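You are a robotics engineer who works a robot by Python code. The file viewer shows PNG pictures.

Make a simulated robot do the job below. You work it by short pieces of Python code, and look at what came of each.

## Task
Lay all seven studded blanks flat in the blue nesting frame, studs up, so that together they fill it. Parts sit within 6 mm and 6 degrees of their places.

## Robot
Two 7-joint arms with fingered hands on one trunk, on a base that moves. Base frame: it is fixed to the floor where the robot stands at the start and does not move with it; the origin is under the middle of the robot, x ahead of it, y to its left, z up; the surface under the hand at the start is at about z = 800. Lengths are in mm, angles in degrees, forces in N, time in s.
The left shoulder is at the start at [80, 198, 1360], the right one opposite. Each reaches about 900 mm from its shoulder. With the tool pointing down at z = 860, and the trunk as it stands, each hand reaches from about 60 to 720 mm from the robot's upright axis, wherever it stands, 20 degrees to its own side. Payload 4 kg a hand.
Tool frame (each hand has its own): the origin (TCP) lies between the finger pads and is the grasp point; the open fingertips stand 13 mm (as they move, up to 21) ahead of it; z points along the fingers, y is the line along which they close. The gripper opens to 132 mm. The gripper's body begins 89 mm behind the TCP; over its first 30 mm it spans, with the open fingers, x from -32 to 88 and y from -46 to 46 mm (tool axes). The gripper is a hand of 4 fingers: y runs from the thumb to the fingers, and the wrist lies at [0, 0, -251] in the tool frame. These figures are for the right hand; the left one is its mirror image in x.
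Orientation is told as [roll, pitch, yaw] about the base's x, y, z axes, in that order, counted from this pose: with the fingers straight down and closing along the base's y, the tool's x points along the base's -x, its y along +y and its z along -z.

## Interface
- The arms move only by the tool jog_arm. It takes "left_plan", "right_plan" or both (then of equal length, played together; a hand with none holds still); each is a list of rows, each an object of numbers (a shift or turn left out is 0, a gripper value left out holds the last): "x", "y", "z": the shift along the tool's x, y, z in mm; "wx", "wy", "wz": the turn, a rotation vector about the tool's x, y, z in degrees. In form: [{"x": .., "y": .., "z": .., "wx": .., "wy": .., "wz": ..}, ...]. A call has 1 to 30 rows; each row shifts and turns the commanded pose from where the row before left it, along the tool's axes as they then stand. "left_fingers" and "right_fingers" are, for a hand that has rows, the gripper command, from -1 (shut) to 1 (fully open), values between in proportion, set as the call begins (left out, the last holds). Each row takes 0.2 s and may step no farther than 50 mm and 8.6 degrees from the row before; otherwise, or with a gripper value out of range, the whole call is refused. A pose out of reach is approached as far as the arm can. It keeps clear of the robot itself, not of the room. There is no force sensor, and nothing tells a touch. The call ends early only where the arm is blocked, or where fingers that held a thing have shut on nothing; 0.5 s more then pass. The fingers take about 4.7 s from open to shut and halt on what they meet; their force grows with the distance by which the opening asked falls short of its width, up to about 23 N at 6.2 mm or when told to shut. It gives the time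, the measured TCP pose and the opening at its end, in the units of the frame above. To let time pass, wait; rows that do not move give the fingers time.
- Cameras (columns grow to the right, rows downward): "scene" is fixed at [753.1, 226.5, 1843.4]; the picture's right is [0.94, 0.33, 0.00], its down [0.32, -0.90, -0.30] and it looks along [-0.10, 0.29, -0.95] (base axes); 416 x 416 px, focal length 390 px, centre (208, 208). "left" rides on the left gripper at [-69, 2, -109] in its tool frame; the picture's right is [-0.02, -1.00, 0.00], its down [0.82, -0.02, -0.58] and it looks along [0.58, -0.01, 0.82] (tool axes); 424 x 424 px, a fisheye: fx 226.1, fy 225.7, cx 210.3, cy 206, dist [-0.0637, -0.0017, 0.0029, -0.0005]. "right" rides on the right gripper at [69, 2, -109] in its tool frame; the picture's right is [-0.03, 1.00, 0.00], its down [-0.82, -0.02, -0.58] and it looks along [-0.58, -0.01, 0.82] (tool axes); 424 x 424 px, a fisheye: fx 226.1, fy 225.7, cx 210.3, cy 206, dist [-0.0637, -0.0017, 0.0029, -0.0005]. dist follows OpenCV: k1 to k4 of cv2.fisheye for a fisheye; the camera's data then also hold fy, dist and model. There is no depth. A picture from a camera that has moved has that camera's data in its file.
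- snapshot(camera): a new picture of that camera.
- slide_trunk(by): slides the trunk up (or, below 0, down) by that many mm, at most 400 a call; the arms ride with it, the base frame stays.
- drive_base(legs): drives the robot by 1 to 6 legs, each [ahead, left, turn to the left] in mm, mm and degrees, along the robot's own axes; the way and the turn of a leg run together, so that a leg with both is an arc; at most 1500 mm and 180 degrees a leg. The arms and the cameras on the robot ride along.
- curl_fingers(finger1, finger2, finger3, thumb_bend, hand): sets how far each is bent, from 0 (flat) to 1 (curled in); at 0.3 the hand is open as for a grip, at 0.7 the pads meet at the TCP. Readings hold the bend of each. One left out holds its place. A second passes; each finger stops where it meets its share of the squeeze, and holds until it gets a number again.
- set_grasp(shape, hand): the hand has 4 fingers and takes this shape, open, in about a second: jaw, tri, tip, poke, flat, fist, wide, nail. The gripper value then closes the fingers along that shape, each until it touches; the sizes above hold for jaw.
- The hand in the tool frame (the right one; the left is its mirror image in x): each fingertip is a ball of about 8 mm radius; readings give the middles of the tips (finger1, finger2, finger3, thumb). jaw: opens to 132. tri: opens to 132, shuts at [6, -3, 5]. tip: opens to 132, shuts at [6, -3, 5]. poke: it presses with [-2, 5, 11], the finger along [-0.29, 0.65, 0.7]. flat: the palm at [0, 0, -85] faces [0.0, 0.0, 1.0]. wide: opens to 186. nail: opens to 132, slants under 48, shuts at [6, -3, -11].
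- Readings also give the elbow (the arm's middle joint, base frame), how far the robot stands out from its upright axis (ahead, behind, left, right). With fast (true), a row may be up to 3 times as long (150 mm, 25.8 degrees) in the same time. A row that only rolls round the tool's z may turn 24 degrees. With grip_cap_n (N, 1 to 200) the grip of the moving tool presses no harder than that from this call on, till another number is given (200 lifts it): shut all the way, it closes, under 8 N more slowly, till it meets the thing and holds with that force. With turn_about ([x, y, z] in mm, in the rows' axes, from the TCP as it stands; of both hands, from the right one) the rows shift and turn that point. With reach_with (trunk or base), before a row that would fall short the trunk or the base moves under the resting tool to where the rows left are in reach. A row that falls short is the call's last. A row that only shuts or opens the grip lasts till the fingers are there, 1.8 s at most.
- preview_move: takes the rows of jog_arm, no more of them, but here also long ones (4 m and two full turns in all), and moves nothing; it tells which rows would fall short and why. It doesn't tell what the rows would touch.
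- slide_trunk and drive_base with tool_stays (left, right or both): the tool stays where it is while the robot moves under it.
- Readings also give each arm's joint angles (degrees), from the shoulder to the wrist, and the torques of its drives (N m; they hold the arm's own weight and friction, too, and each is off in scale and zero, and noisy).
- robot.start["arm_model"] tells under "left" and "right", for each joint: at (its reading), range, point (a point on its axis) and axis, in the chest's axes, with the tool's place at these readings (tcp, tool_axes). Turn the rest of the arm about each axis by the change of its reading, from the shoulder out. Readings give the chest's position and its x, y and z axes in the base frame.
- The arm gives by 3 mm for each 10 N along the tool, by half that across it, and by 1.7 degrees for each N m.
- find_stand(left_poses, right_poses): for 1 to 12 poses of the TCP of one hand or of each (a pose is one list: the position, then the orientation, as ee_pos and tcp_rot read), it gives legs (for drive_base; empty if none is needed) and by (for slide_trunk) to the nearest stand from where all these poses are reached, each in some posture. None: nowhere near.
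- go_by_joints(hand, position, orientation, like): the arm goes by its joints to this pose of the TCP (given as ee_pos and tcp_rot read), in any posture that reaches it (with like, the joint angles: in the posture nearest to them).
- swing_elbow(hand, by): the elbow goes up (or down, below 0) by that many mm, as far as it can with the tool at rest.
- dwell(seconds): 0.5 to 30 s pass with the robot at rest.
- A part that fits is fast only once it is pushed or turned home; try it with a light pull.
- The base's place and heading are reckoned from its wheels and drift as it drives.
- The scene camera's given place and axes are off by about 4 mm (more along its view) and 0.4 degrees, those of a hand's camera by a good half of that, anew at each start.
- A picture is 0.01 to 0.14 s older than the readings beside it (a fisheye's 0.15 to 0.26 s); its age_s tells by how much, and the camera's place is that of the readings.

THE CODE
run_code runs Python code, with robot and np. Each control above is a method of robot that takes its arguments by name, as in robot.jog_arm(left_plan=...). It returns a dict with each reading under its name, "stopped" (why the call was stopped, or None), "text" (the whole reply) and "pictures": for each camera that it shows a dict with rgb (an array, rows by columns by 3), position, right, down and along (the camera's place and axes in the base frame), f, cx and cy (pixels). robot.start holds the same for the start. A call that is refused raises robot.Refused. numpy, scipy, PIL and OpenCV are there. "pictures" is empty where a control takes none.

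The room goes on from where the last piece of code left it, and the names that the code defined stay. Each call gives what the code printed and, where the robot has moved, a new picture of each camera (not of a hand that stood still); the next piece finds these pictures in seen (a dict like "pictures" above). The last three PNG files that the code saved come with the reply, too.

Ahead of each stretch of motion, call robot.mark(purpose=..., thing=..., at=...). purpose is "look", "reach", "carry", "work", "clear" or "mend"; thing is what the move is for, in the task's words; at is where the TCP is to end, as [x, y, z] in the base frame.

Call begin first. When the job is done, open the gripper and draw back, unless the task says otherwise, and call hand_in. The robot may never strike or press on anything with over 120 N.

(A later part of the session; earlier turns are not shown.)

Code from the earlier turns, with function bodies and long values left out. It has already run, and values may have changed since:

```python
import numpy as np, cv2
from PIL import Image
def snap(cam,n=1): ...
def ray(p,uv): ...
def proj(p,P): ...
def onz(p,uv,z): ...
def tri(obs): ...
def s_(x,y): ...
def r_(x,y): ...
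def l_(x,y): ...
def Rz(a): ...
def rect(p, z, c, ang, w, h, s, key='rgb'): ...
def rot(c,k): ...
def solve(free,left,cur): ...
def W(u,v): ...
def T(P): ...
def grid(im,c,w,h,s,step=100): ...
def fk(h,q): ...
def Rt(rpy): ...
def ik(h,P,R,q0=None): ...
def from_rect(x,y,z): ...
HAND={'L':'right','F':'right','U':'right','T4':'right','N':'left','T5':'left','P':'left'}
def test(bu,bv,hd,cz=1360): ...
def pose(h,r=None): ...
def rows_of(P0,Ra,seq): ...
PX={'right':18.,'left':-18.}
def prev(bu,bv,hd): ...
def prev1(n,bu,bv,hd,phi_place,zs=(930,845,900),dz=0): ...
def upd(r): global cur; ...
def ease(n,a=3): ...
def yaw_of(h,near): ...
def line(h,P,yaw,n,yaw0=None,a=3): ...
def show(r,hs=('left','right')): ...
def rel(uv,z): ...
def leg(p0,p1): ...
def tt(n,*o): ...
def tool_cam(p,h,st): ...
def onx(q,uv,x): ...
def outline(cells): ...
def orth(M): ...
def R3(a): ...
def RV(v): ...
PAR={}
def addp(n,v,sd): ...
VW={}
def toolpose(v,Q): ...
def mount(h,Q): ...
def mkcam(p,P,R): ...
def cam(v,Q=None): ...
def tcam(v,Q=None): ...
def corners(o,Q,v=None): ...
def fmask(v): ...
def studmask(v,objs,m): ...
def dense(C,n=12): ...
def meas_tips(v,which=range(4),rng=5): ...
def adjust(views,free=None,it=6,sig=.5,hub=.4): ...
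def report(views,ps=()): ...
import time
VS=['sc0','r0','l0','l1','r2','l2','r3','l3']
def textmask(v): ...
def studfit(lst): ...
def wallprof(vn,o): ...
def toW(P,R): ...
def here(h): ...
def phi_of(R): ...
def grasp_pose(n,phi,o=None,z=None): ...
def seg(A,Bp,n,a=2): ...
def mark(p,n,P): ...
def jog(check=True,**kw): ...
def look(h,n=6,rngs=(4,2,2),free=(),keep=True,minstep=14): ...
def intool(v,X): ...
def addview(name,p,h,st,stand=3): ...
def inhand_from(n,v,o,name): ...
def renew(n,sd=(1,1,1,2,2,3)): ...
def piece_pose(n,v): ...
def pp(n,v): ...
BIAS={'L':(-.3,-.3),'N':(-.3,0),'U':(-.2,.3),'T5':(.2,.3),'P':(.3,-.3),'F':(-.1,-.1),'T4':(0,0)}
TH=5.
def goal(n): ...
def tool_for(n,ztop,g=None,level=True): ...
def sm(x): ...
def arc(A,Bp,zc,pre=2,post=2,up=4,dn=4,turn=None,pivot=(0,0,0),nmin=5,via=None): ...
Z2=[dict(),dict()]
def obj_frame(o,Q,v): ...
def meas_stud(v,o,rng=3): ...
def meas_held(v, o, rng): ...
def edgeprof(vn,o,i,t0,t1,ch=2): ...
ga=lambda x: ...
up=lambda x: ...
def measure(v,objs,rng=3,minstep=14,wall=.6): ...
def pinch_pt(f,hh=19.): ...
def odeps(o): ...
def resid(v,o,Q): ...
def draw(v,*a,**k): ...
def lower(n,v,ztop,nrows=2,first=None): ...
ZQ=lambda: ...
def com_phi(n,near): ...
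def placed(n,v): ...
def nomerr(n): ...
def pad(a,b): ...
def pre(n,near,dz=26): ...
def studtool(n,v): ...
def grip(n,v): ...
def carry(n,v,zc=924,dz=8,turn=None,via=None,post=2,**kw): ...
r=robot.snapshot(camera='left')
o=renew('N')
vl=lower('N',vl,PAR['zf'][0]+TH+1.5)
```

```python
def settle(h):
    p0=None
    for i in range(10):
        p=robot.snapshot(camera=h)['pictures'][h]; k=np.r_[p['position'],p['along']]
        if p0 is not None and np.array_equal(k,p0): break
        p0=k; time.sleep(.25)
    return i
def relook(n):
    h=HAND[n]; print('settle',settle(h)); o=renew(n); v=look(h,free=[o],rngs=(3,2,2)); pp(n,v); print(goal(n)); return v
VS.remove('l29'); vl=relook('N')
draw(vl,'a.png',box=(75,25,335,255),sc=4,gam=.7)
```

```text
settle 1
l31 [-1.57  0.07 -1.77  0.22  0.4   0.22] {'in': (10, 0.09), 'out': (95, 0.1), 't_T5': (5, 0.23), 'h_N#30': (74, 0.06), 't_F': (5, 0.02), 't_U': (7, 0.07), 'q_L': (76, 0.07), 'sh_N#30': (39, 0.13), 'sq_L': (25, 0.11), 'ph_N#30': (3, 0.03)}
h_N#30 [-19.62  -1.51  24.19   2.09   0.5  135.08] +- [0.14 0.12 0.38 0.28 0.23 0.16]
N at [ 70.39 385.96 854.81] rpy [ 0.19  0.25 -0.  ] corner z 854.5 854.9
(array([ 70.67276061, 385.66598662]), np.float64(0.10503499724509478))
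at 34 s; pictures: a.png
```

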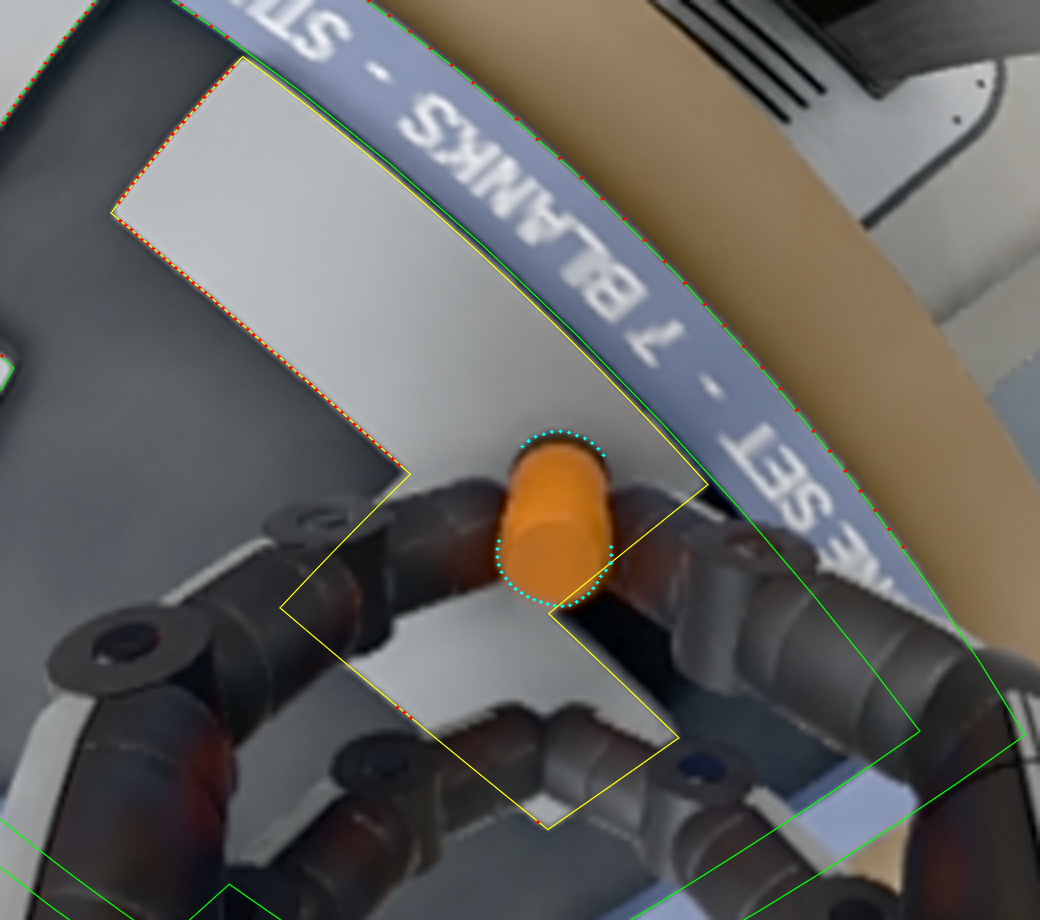

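```python
Z2=[dict(),dict(),dict()]
vl=lower('N',vl,ZQ(),nrows=3)
draw(vl,'a.png',box=(75,25,335,255),sc=4,gam=.7)
```

```text
t 35.2 stopped None base [356.0, 343.6, 28.4] chest [356.9, 346.4, 1356.0]
left [530.1, 529.9, 874.2] uv [ 84.7 399.6] [2.1, -0.4, -110.8] gap 6.9 q [-35.4, -56.4, 53.1, 106.1, 45.0, -125.5, 30.4] 
  tips [[-18.2, 9.8, 4.9], [18.5, 5.3, 4.0], [18.1, -5.2, 3.7], [-17.7, -12.7, 4.1]] tq [0.36, 0.04, 5.92, 7.73, 0.24, 0.18, 0.2]
l33 [ 0.46 -0.68 -1.45 -0.02  0.01 -0.01] {'in': (9, 0.08), 'out': (91, 0.07), 'h_N#32': (73, 0.05), 't_U': (6, 0.24), 'q_L': (78, 0.06), 'sh_N#32': (38, 0.11), 'sq_L': (23, 0.1), 'ph_N#32': (3, 0.07)}
h_N#32 [-19.63  -1.45  24.22   2.17   0.62 135.15] +- [0.14 0.12 0.38 0.27 0.24 0.16]
N at [ 70.76 385.95 848.28] rpy [ 0.13 -0.15 -0.06] corner z 848.0 848.5
goal (array([ 70.67276061, 385.66598662]), np.float64(0.10503499724509478)) tool err [ 0.06  0.28 -0.01] [ 0.09  0.08 -0.24]
at 35 s; pictures: scene, left, a.png
```

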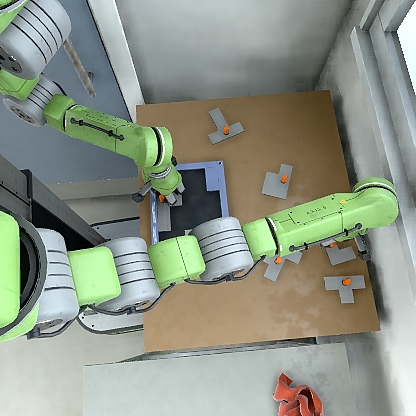

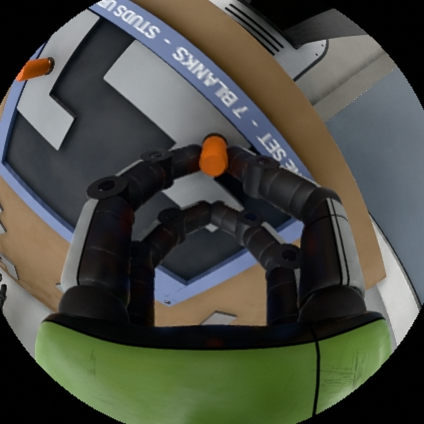

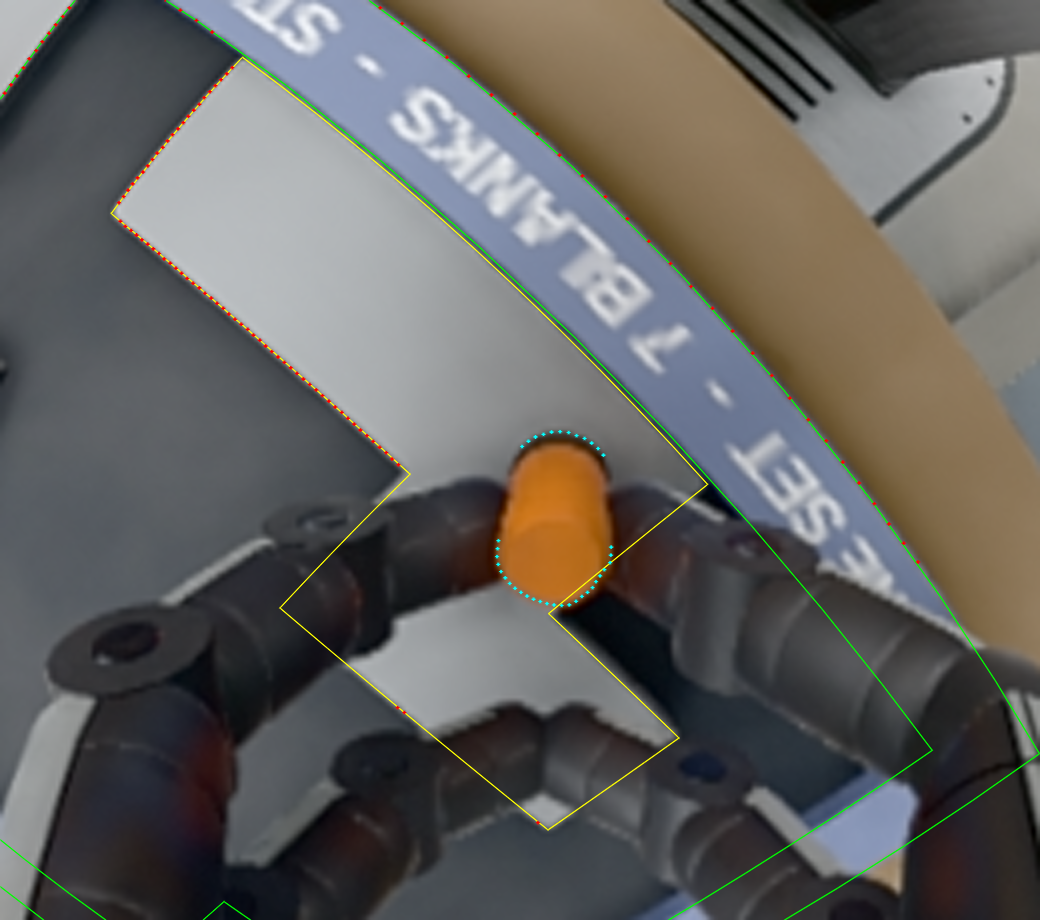

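```python
def place_pose(n,phi,z):
    R=Rt([0,0,phi]); return np.array([*goal(n)[0],z])-R[:,0]*PX[HAND[n]],R
Al=here('left'); Ar=here('right')
for park in [pre('T5',-160),(np.array([232,620,930.]),Rt([0,0,-160])),(np.array([300,615,1000.]),Rt([0,0,-170])),(np.array([350,600,1060.]),Rt([0,0,-170])),(np.array([150,610,930.]),Rt([0,0,-170]))]:
    ls=[(Al[0]+[0,0,50],Al[1]),park,park,park,park]
    rs=[Ar,Ar,(np.array([330,340,924.]),Rt([0,0,50])),place_pose('U',0,924),place_pose('U',0,872)]
    print(park[0].round(),robot.preview_move(left_plan=rows_of(*Al,ls),right_plan=rows_of(*Ar,rs))['text'].split('left fingertips')[0])
```

```text
[278. 585. 893.] every row is in reach

[232. 620. 930.] every row is in reach

[ 300.  615. 1000.] every row is in reach

[ 350.  600. 1060.] every row is in reach

[150. 610. 930.] left hand would fall short: row 2, 3, 4, 5 (row 2: the arm would meet the robot's body; short by 71.0 mm and 11.0 degrees; another posture of the arm reaches the last pose; with reach_with the robot looks for a place from which the rows are in reach)
right hand would fall short: row 4 (row 4: the arm would meet the other arm; short by 4.0 mm and 1.0 degrees; no clear posture reaches the last pose from here; it does with the base -71.0 mm ahead and 71.0 to the left; it does with the tool turned by [-12.0, 27.0, 0.0] degrees about the base axes; with reach_with the robot looks for a place from which the rows are in reach)
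at 35 s; pictures: scene
```

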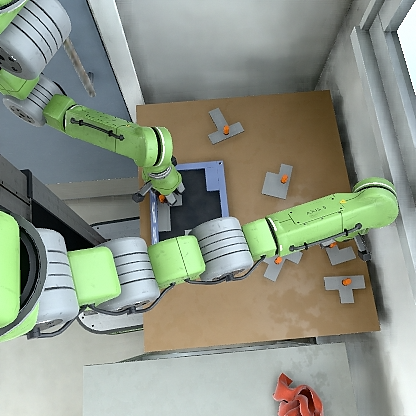

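```python
def release_to(n,v,Gp,zc=922,turn=None,nxt=None,via=None):
    h=HAND[n]; A=toolpose(v,PAR)
    rows=[dict() for _ in range(4)]+rows_of(*A,arc(A,Gp,zc,pre=2,post=0,up=3,dn=4,turn=turn,via=via))+Z2
    if nxt: mark('reach',nxt,Gp[0]-[0,0,26])
    else: mark('clear',n,Gp[0])
    jog(**{h+'_plan':rows,h+'_fingers':-.52}); placed(n,v)
release_to('N',vl,pre('T5',-160),nxt='T5')
settle('left'); vl=look('left',free=['q_N']); print(studtool('T5',vl),nomerr('N'))
draw(vl,'a.png',sc=2)
```

```text
t 40.0 stopped None base [356.0, 343.6, 28.4] chest [358.0, 347.7, 1355.6]
left [628.7, 779.5, 895.2] uv [277.6 586.2] [0.1, -0.1, -135.2] gap 30.7 q [8.3, -17.3, 50.3, 77.5, 56.4, -142.9, -25.7] 
  tips [[-18.5, 23.3, 6.0], [18.3, 23.1, 5.1], [17.9, -23.6, 4.5], [-17.4, -24.1, 6.4]] tq [0.02, 5.51, 7.49, 7.09, -0.05, 0.2, 0.19]
l34 [ 0.75 -0.36 -0.76 -0.16  0.03  0.02] {'in': (7, 0.29), 'out': (17, 0.12), 't_T5': (120, 0.12), 't_P': (47, 0.13), 'st_T5': (42, 0.06), 'st_P': (36, 0.19)}
q_N [ 70.76 385.95  -0.06] +- [0.]
[-18.87   0.73  31.54] [-0.21  0.29 -0.17]
at 40 s; pictures: scene, left, a.png
```

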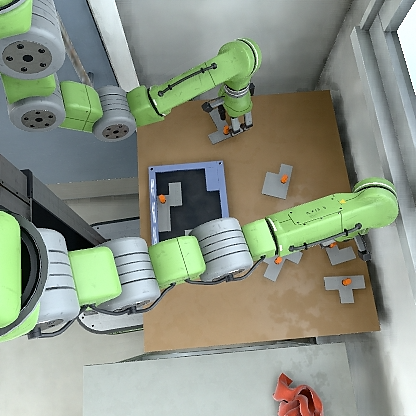

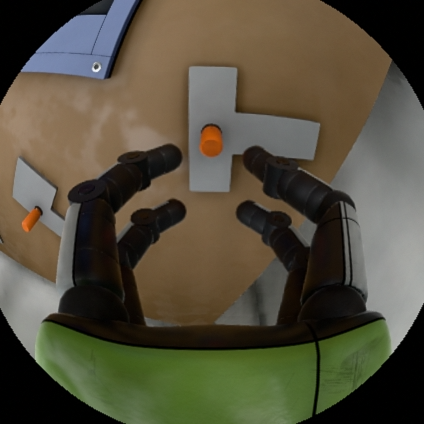

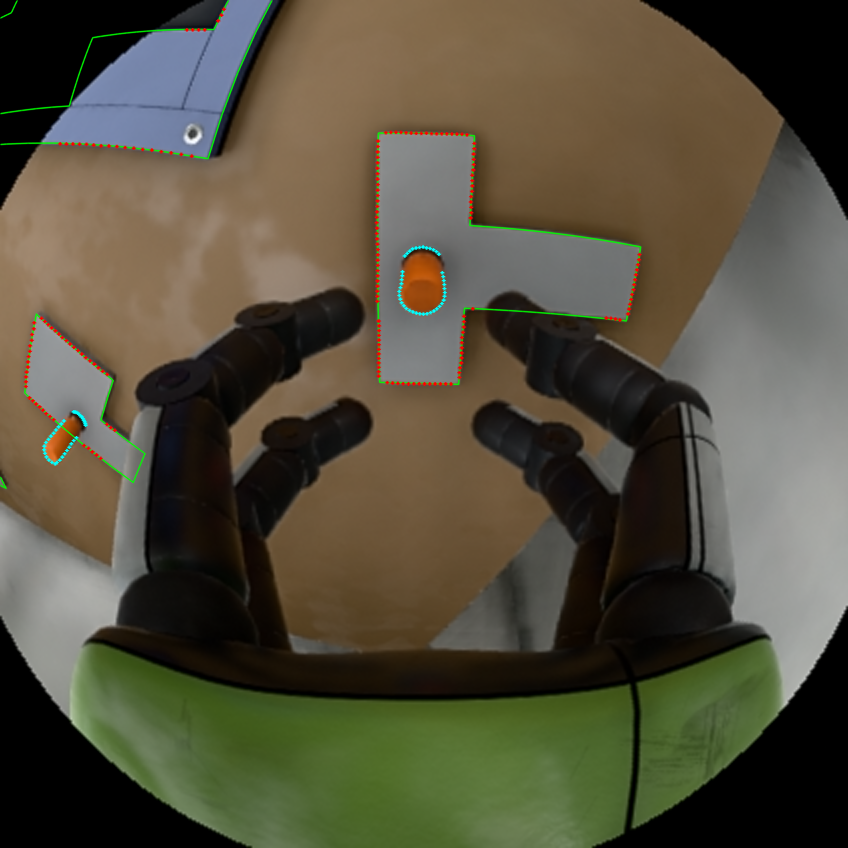

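```python
def descend(n,v,near,phi=None):
    h=HAND[n]; A=toolpose(v,PAR); G=grasp_pose(n,com_phi(n,near) if phi is None else phi)
    mark('reach',n,G[0]); jog(**{h+'_plan':rows_of(*A,seg(A,G,3))+Z2[:2]})
    settle(h); v=look(h); print('stud in tool',studtool(n,v)); return v
vl=descend('T5',vl,-160)
e=studtool('T5',vl)-[-18,0,5]
if np.abs(e[:2]).max()<1.0 and abs(e[2])<3:
    vl=grip('T5',vl)
draw(vl,'a.png',box=(95,25,355,255),sc=4,gam=.7)
```

```text
t 41.1 stopped None base [356.0, 343.6, 28.4] chest [358.0, 347.8, 1355.6]
left [629.5, 779.1, 866.6] uv [278.2 585.5] [-0.1, 0.0, -135.6] gap 30.7 q [7.8, -15.7, 44.8, 78.1, 51.2, -136.5, -30.5] 
  tips [[-18.5, 23.3, 6.0], [18.3, 23.1, 5.1], [17.9, -23.6, 4.5], [-17.4, -24.1, 6.4]] tq [0.45, 5.3, 7.47, 7.17, 0.0, 0.12, 0.13]
l35 [ 0.19 -0.21 -0.26  0.07  0.05  0.06] {'out': (11, 0.21), 't_T5': (124, 0.13), 't_P': (49, 0.14), 'st_T5': (53, 0.09), 'st_P': (37, 0.26)}
stud in tool [-17.93  -0.51   4.89]
t 44.3 stopped None base [356.0, 343.6, 28.4] chest [358.1, 347.9, 1355.6]
left [629.4, 779.0, 866.4] uv [278.1 585.4] [-0.1, 0.0, -135.6] gap 5.7 q [7.7, -15.8, 44.7, 78.2, 51.1, -136.4, -30.5] 
  tips [[-18.0, 11.9, 5.3], [17.7, 4.5, 4.1], [17.5, -6.3, 3.6], [-18.3, -12.9, 4.4]] tq [0.36, 5.8, 7.86, 7.13, 0.01, 0.06, 0.17]
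l36 [ 0.17  0.68 -0.26  0.02  0.12  0.03] {'out': (11, 0.06), 'h_T5': (118, 0.11), 't_P': (51, 0.11), 'sh_T5': (39, 0.11), 'st_P': (35, 0.22)}
h_T5 [ -18.52   -0.34   24.47    0.05   -0.16 -179.96] +- [0.06 0.04 0.23 0.16 0.31 0.07]
T5 at [260.29 579.13 842.22] rpy [ 0.16  0.26 20.09] corner z 841.9 842.5
pinch [-18.47  -0.32   5.47]
at 44 s; pictures: scene, left, a.png
```

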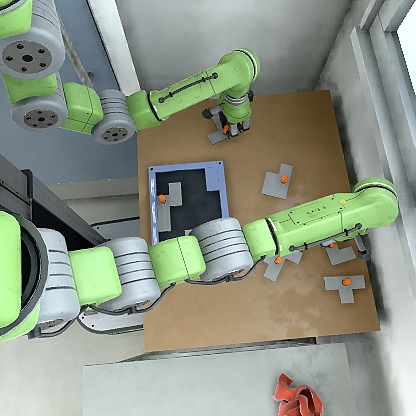

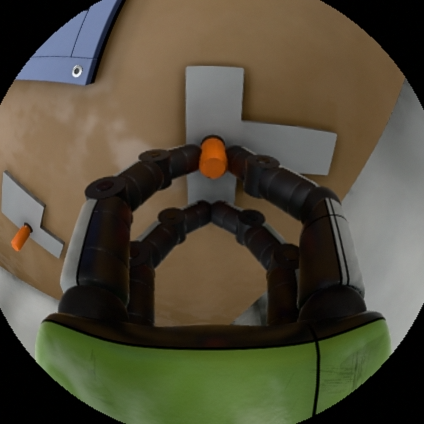

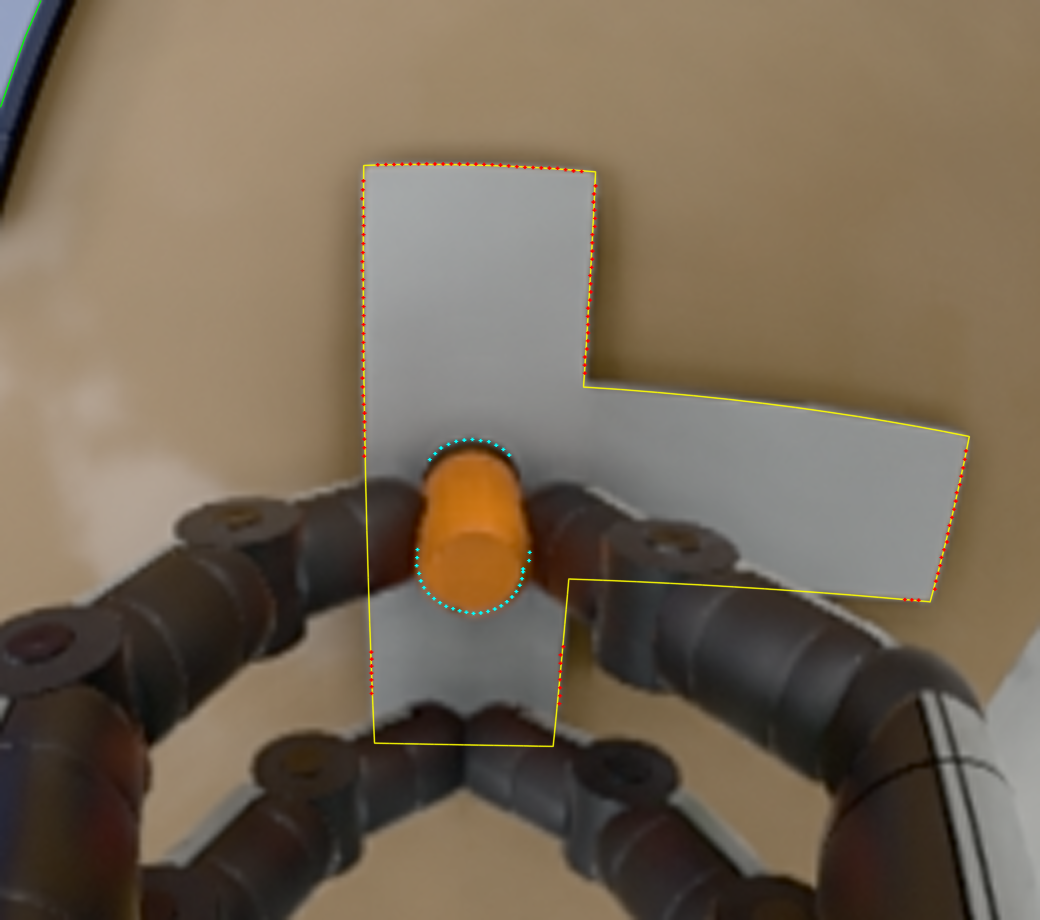

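```python
adjust(VS,it=4)
_look=look
def look(h,*a,**k):
    settle(h); return _look(h,*a,**k)
vl=carry('T5',vl,zc=905,post=1)
adjust(VS,it=4); pp('T5',vl); print(goal('T5'),nomerr('N'),nomerr('L')); report([],['c','g','m','mb','zp','zf','dq','frame','mt_left'])
draw(vl,'a.png',gam=.7)
```

```text
11 [192.  385.8 887.8] [   0.    0. -180.]
t 47.2 stopped None base [356.0, 343.6, 28.4] chest [357.6, 346.6, 1355.3]
left [634.4, 560.0, 888.9] uv [192.2 383.9] [0.0, 0.2, -155.4] gap 6.0 q [-28.1, -34.3, 55.7, 88.0, 53.7, -140.0, -11.8] 
  tips [[-17.8, 10.9, 5.3], [17.7, 4.5, 4.1], [18.1, -5.2, 3.8], [-17.9, -11.9, 4.1]] tq [0.39, 3.51, 7.37, 7.61, 0.08, 0.02, 0.17]
l38 [-0.24  0.93 -1.4  -0.1  -0.15 -0.02] {'out': (82, 0.09), 'h_T5#37': (119, 0.1), 'q_N': (80, 0.14), 't_P': (38, 0.1), 'q_L': (79, 0.12), 'sh_T5#37': (40, 0.15), 'sq_N': (12, 0.07), 'st_P': (15, 0.09), 'sq_L': (26, 0.1), 'ph_T5#37': (3, 0.1)}
h_T5#37 [ -18.66    0.65   24.14   -3.55   -0.24 -180.06] +- [0.06 0.04 0.22 0.15 0.31 0.07]
T5 at [173.12 384.71 862.87] rpy [-3.69 -0.16  0.17] corner z 857.4 864.1
goal (array([173.5091438 , 386.12549715]), np.float64(0.09430839424218863)) pinch [-18.58  -0.53   5.18]
T5 at [173.05 384.62 862.92] rpy [-3.63 -0.14  0.21] corner z 857.5 864.1
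(array([173.52636894, 386.08317897]), np.float64(0.093278157631437)) [-0.47  0.25 -0.29] [ 0.52  0.08 -0.07]
c [34.09] +- [0.04]
g [-0.66] +- [0.03]
m [0.61] +- [0.09]
mb [0.69] +- [0.15]
zp [842.22] +- [0.32]
zf [850.14] +- [0.32]
dq [6.36] +- [0.16]
frame [139.29 351.63   0.09] +- [0.31 0.31 0.06]
mt_left [ 2.8   0.59  0.94 -0.   -0.04  0.11] +- [0.18 0.19 0.21 0.06 0.07 0.06]
at 47 s; pictures: scene, left, a.png
```

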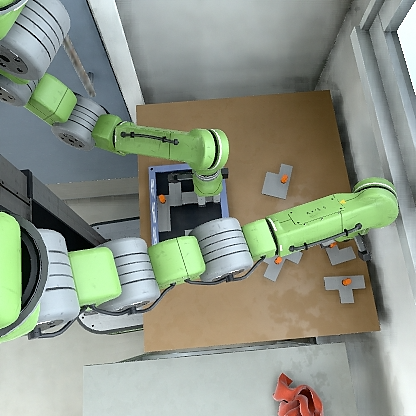

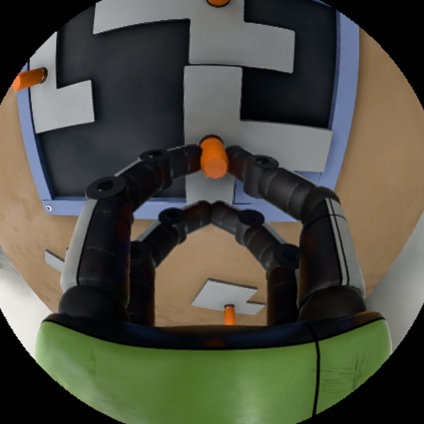

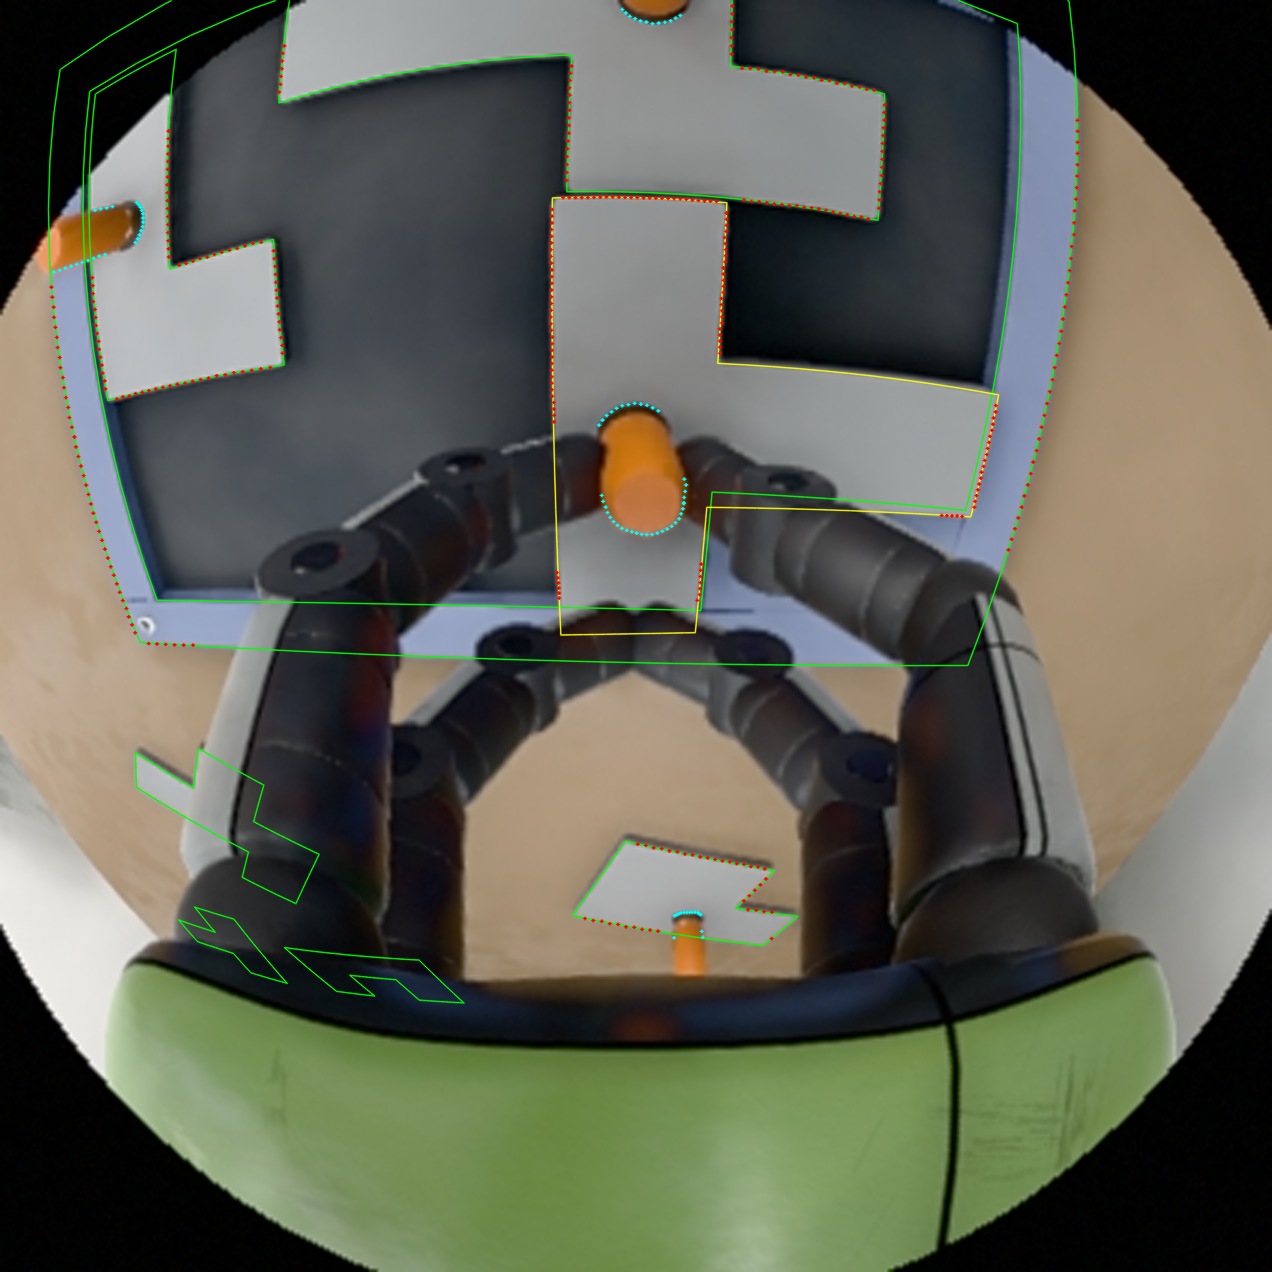

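```python
vl=lower('T5',vl,PAR['zf'][0]+TH+1.8,nrows=3)
```

```text
t 48.5 stopped None base [356.0, 343.6, 28.4] chest [357.7, 346.6, 1355.3]
left [634.2, 562.5, 881.1] uv [193.  386.3] [-3.5, 0.3, -155.3] gap 6.0 q [-30.6, -33.0, 55.4, 85.7, 51.1, -140.9, -9.8] 
  tips [[-17.8, 10.9, 5.3], [17.7, 4.5, 4.1], [18.1, -5.2, 3.8], [-17.9, -11.9, 4.1]] tq [0.26, 3.82, 7.66, 7.64, -0.02, -0.03, 0.14]
l40 [ 0.12 -0.58 -0.3   0.   -0.06 -0.09] {'out': (77, 0.08), 'h_T5#39': (118, 0.1), 'q_N': (79, 0.1), 't_P': (35, 0.12), 'q_L': (80, 0.09), 'sh_T5#39': (40, 0.16), 'sq_N': (11, 0.16), 'st_P': (12, 0.18), 'sq_L': (16, 0.09), 'ph_T5#39': (3, 0.13)}
h_T5#39 [ -18.71    0.67   24.11   -3.71   -0.17 -180.09] +- [0.06 0.04 0.22 0.15 0.31 0.07]
T5 at [173.46 386.59 856.73] rpy [-0.34 -0.12  0.14] corner z 856.2 856.9
goal (array([173.52636894, 386.08317897]), np.float64(0.093278157631437)) tool err [-0.01  0.64 -0.32] [0.15 0.05 0.08]
at 49 s; pictures: scene, left
```

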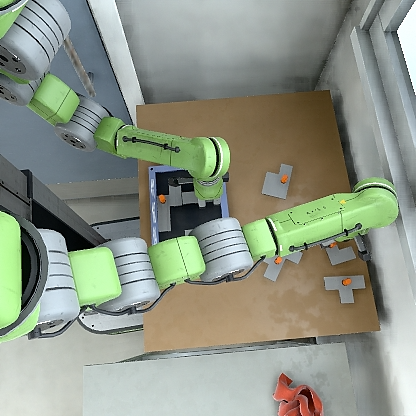

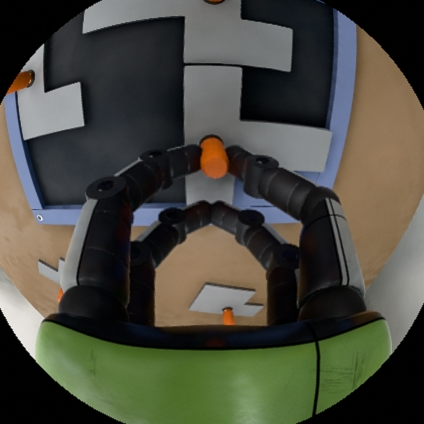

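```python
vl=lower('T5',vl,ZQ(),nrows=2,first=PAR['zf'][0]+TH+.8)
draw(vl,'a.png',box=(95,5,375,235),sc=4,gam=.7,dots=False)
```

```text
t 49.8 stopped None base [356.0, 343.6, 28.4] chest [356.8, 345.4, 1355.5]
left [635.2, 561.6, 875.9] uv [193.5 385. ] [-4.2, 0.0, -155.5] gap 6.7 q [-31.0, -31.9, 54.6, 84.6, 50.3, -140.5, -10.0] 
  tips [[-17.8, 10.9, 5.3], [17.7, 4.5, 4.1], [18.1, -5.2, 3.8], [-17.6, -12.0, 4.2]] tq [0.67, 2.56, 5.27, 4.75, -0.21, 0.08, 0.19]
l42 [-0.31 -0.42 -0.23 -0.08 -0.11 -0.09] {'out': (76, 0.07), 'h_T5#41': (114, 0.17), 'q_N': (59, 0.05), 't_P': (27, 0.1), 'q_L': (80, 0.09), 'sh_T5#41': (39, 0.12), 'st_P': (12, 0.09), 'sq_L': (11, 0.14), 'ph_T5#41': (3, 0.28)}
h_T5#41 [ -17.7     0.06   23.65    0.23    3.48 -180.05] +- [0.06 0.05 0.26 0.17 0.33 0.09]
T5 at [175.   386.1  852.44] rpy [ 4.29 -3.51 -0.33] corner z 848.1 859.8
goal (array([173.52636894, 386.08317897]), np.float64(0.093278157631437)) tool err [ 0.52 -0.77  3.31] [ -0.34  -0.13 359.8 ]
at 50 s; pictures: scene, left, a.png
```

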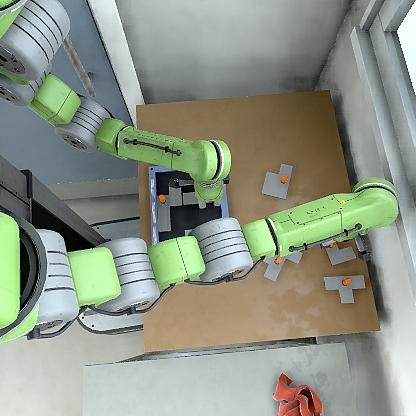

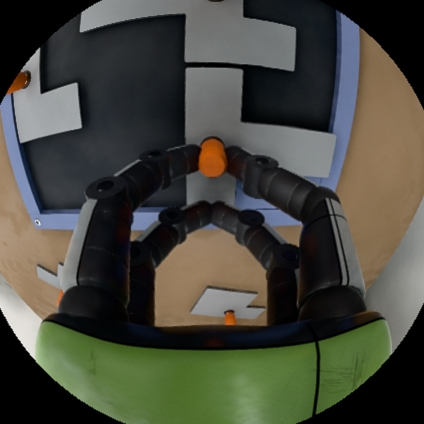

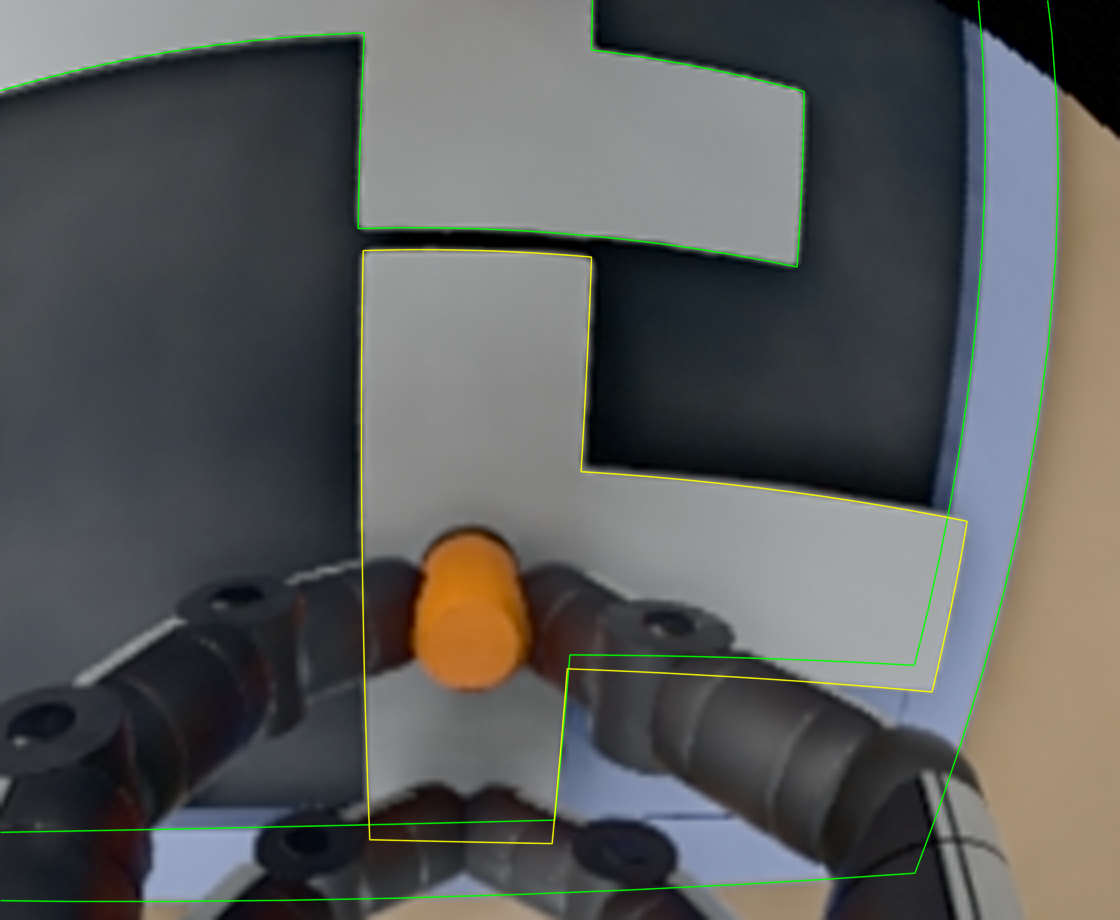

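```python
C=corners('in',PAR); print(C.round(2))
for i in range(6):
    out=[]
    for n in VS:
        v=VW[n]
        if 'in' in v['obs']:
            I,Tt,M,nn=v['obs']['in']; k=I==i
            if k.sum()>3:
                X=onz(cam(v),M[k],PAR['zf'][0]); D=C[(i+1)%6]-C[i]; D/=np.linalg.norm(D)
                out.append((n,int(k.sum()),float(np.median((X-C[i])@[D[1],-D[0],0]).round(2))))
    print(i,out)
def top(v,z,c,w,h,s,fn,objs=None,gam=.7):
    q=cam(v); im=np.clip(255*(np.clip(rect(q,z,c,0,w,h,s,'fl'),0,255)/255)**gam,0,255).astype(np.uint8)
    for o in objs or []:
        X=corners(o,PAR,v); uv=np.c_[(X[:,0]-c[0])*s+w*s/2-.5,-(X[:,1]-c[1])*s+h*s/2-.5]
        cv2.polylines(im,[np.round(uv*16).astype(np.int32)],True,(0,255,0),1,cv2.LINE_AA,4)
    Image.fromarray(im).save(fn)
top(VW['l2'],PAR['zf'][0],(205,440),100,120,8,'a.png',['in','out'])
draw(VW['l40'],'b.png',box=(175,120,365,235),sc=6,gam=.7,dots=False)
draw(vl,'c.png',objs=[],box=(175,120,365,235),sc=6,gam=.7,dots=False)
```

```text
[[ 53.64 231.56 850.14]
 [225.32 231.84 850.14]
 [225.05 403.61 850.14]
 [191.04 403.55 850.14]
 [190.93 471.65 850.14]
 [ 53.25 471.43 850.14]]
0 [('sc0', 24, 0.03), ('r0', 28, -0.09), ('l1', 23, -0.17), ('r3', 30, -0.09), ('r11', 35, -0.08), ('r12', 38, -0.09), ('r14', 23, -0.06), ('r16', 23, -0.06), ('r18', 23, -0.07), ('r19', 47, -0.0)]
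1 [('sc0', 22, -0.26), ('l3', 4, -0.05), ('r21', 28, -0.39)]
2 [('l2', 9, 0.01), ('l3', 5, -0.13)]
3 [('sc0', 7, -0.59), ('l3', 15, -0.18), ('l34', 4, 0.11)]
4 [('l2', 43, -0.11), ('l3', 18, -0.03)]
5 [('sc0', 29, -0.64), ('r0', 19, -0.5), ('l0', 33, -0.1), ('r2', 25, -0.09), ('r3', 30, -0.58), ('l27', 11, -0.02), ('l31', 10, 0.01), ('l33', 9, -0.04)]
at 50 s; pictures: a.png, b.png, c.png
```

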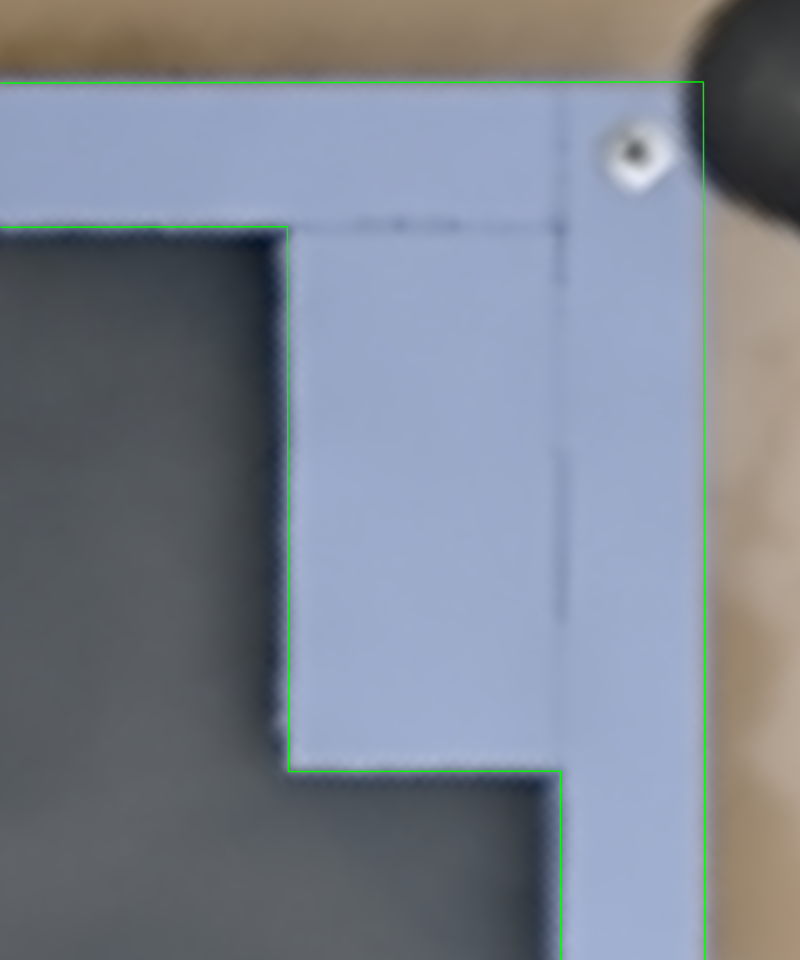

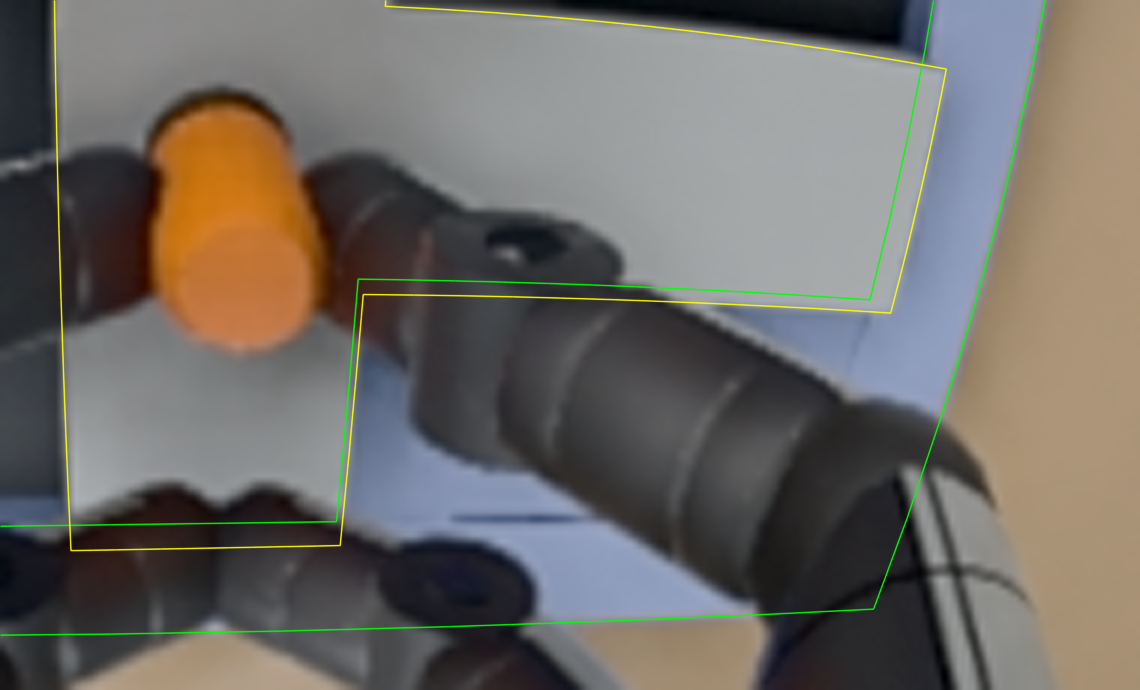

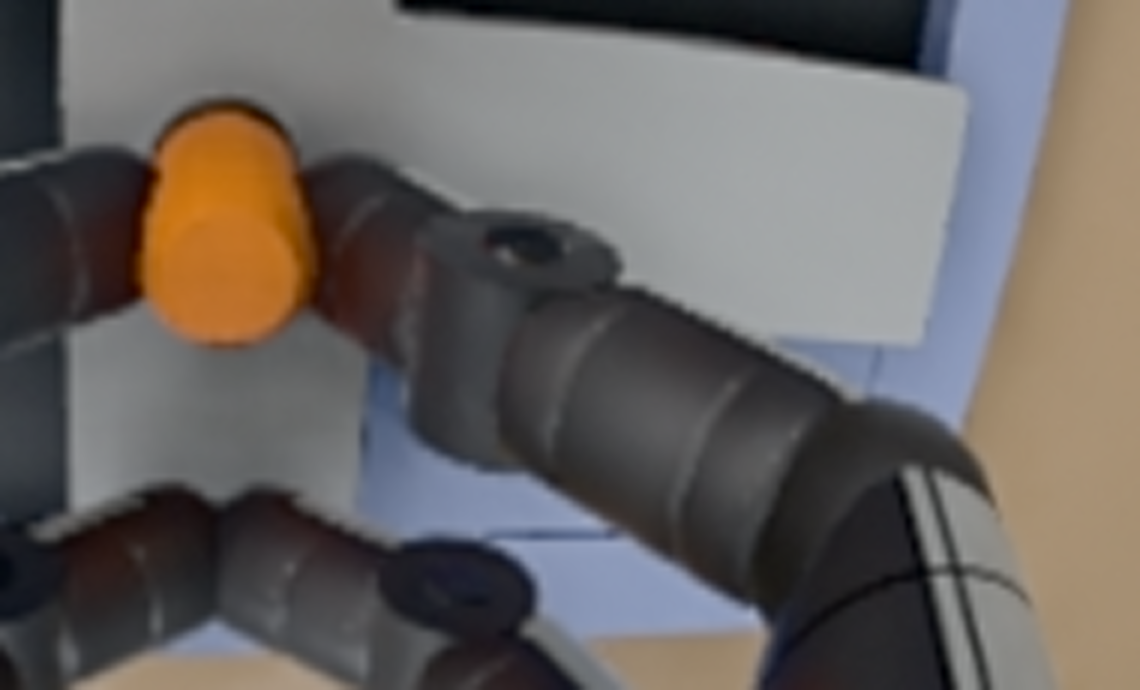

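```python
BIAS['T5']=(-.45,-.1)
A=toolpose(vl,PAR); G=(A[0]+[-.9,-.3,7.5],A[1])
mark('mend','T5',G[0])
jog(left_plan=rows_of(*A,seg(A,G,2))+Z2)
o=renew('T5',(1,1,1,4,4,3)); vl=look('left',free=[o],rngs=(5,3,2)); pp('T5',vl); print(goal('T5'),pinch_pt(PAR[o]))
```

```text
t 50.9 stopped None base [356.0, 343.6, 28.4] chest [357.3, 346.0, 1355.0]
left [635.6, 562.1, 880.1] uv [194.1 385.3] [-4.1, 0.1, -155.6] gap 6.6 q [-31.1, -32.6, 55.5, 84.9, 50.8, -141.1, -9.5] 
  tips [[-17.8, 10.9, 5.3], [17.7, 4.5, 4.1], [18.1, -5.2, 3.8], [-17.6, -12.0, 4.2]] tq [0.26, 4.64, 7.67, 7.36, -0.12, -0.04, 0.13]
l44 [-0.95  0.08 -0.67 -0.04 -0.04 -0.06] {'out': (78, 0.07), 'h_T5#43': (120, 0.11), 'q_N': (61, 0.1), 't_P': (29, 0.08), 'q_L': (81, 0.08), 'sh_T5#43': (39, 0.08), 'sq_N': (9, 0.12), 'st_P': (12, 0.12), 'sq_L': (15, 0.06), 'ph_T5#43': (3, 0.19)}
h_T5#43 [ -18.56    0.43   24.09   -1.81    0.55 -180.05] +- [0.06 0.04 0.21 0.15 0.3  0.07]
T5 at [173.66 386.06 855.5 ] rpy [ 2.19 -0.64 -0.1 ] corner z 854.3 858.9
(array([172.87702101, 385.68212129]), np.float64(0.093278157631437)) [-18.74293783  -0.16740173   5.10115353]
at 51 s; pictures: scene, left
```

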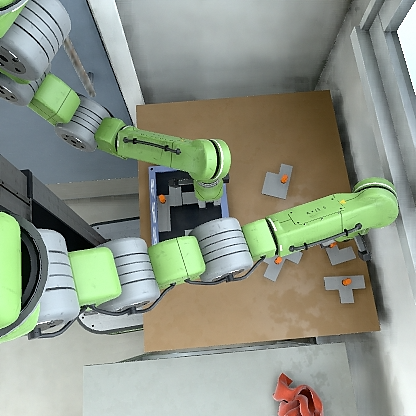

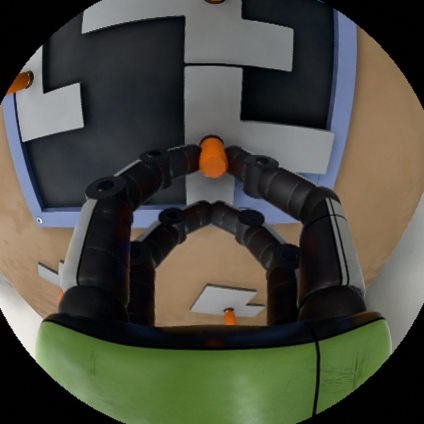

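```python
vl=lower('T5',vl,PAR['zf'][0]+TH+.6,nrows=2)
```

```text
t 52.0 stopped None base [356.0, 343.6, 28.4] chest [357.4, 346.1, 1355.0]
left [633.3, 560.2, 880.8] uv [191.2 384.5] [-1.9, -0.8, -155.6] gap 6.6 q [-29.3, -33.2, 55.8, 85.4, 52.8, -140.6, -10.9] 
  tips [[-17.8, 10.9, 5.3], [17.7, 4.5, 4.1], [18.1, -5.2, 3.8], [-17.6, -12.0, 4.2]] tq [0.17, 4.05, 7.83, 7.42, -0.08, 0.01, 0.21]
l46 [-0.14  0.08 -0.45 -0.03 -0.08 -0.  ] {'out': (79, 0.07), 'h_T5#45': (119, 0.15), 'q_N': (64, 0.11), 't_P': (27, 0.12), 'q_L': (80, 0.09), 'sh_T5#45': (39, 0.09), 'sq_N': (12, 0.11), 'st_P': (12, 0.14), 'sq_L': (18, 0.12), 'ph_T5#45': (3, 0.09)}
h_T5#45 [ -18.34    0.41   24.36   -1.63    0.77 -180.09] +- [0.06 0.04 0.21 0.15 0.31 0.08]
T5 at [172.21 385.5  855.83] rpy [ 0.15 -0.08 -0.13] corner z 855.7 856.1
goal (array([172.87702101, 385.68212129]), np.float64(0.093278157631437)) tool err [-0.83 -0.26  0.32] [  0.02  -0.14 359.82]
at 52 s; pictures: scene
```

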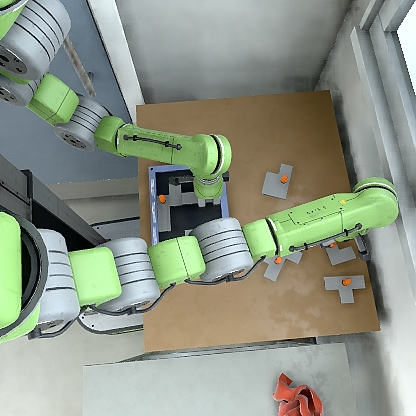

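```python
def shift(n,v,d,nrows=3,dphi=0):
    h=HAND[n]; A=toolpose(v,PAR); c=piece_pose(n,v)[0]; G=(c+R3(dphi)@(A[0]-c)+d,R3(dphi)@A[1])
    jog(**{h+'_plan':rows_of(*A,seg(A,G,nrows,a=1))+Z2})
    o=renew(n,(1,1,1,3,3,3)); v=look(h,free=[o],rngs=(4,2,2)); pp(n,v); P,R=toolpose(v,PAR)
    print('goal',goal(n),'nominal',goal(n)[0]-BIAS[n],'tool err',(P-G[0]).round(2),(phi_of(R)-phi_of(G[1])).round(2)); return v
mark('carry','T5',tool_for('T5',ZQ())[0])
vl=shift('T5',vl,[.2,0,ZQ()+.3-piece_pose('T5',vl)[0][2]])
draw(vl,'a.png',box=(95,5,375,235),sc=4,gam=.7,dots=False)
```

```text
t 53.3 stopped None base [356.0, 343.6, 28.4] chest [357.4, 346.1, 1355.0]
left [634.1, 560.5, 874.4] uv [192.1 384.5] [-1.9, -0.8, -155.5] gap 6.6 q [-29.4, -32.5, 54.3, 85.3, 51.6, -139.0, -12.0] 
  tips [[-17.8, 10.9, 5.3], [17.7, 4.5, 4.1], [18.1, -5.2, 3.8], [-17.6, -12.0, 4.2]] tq [0.26, 3.78, 7.56, 7.68, 0.01, 0.01, 0.19]
l48 [ 0.12  0.34 -0.61 -0.02 -0.1  -0.08] {'out': (78, 0.07), 'h_T5#47': (119, 0.1), 'q_N': (63, 0.08), 't_P': (23, 0.1), 'q_L': (81, 0.1), 'sh_T5#47': (40, 0.08), 'sq_N': (8, 0.13), 'sq_L': (16, 0.14), 'ph_T5#47': (3, 0.18)}
h_T5#47 [ -18.38    0.4    24.14   -1.55    1.04 -180.09] +- [0.06 0.04 0.21 0.15 0.3  0.07]
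T5 at [172.71 385.01 849.15] rpy [ 0.24 -0.39 -0.09] corner z 848.7 849.6
goal (array([172.87702101, 385.68212129]), np.float64(0.093278157631437)) nominal [173.32702101 385.78212129] tool err [ 0.32 -0.49  0.06] [  -0.01    0.03 -359.95]
at 53 s; pictures: scene, left, a.png
```

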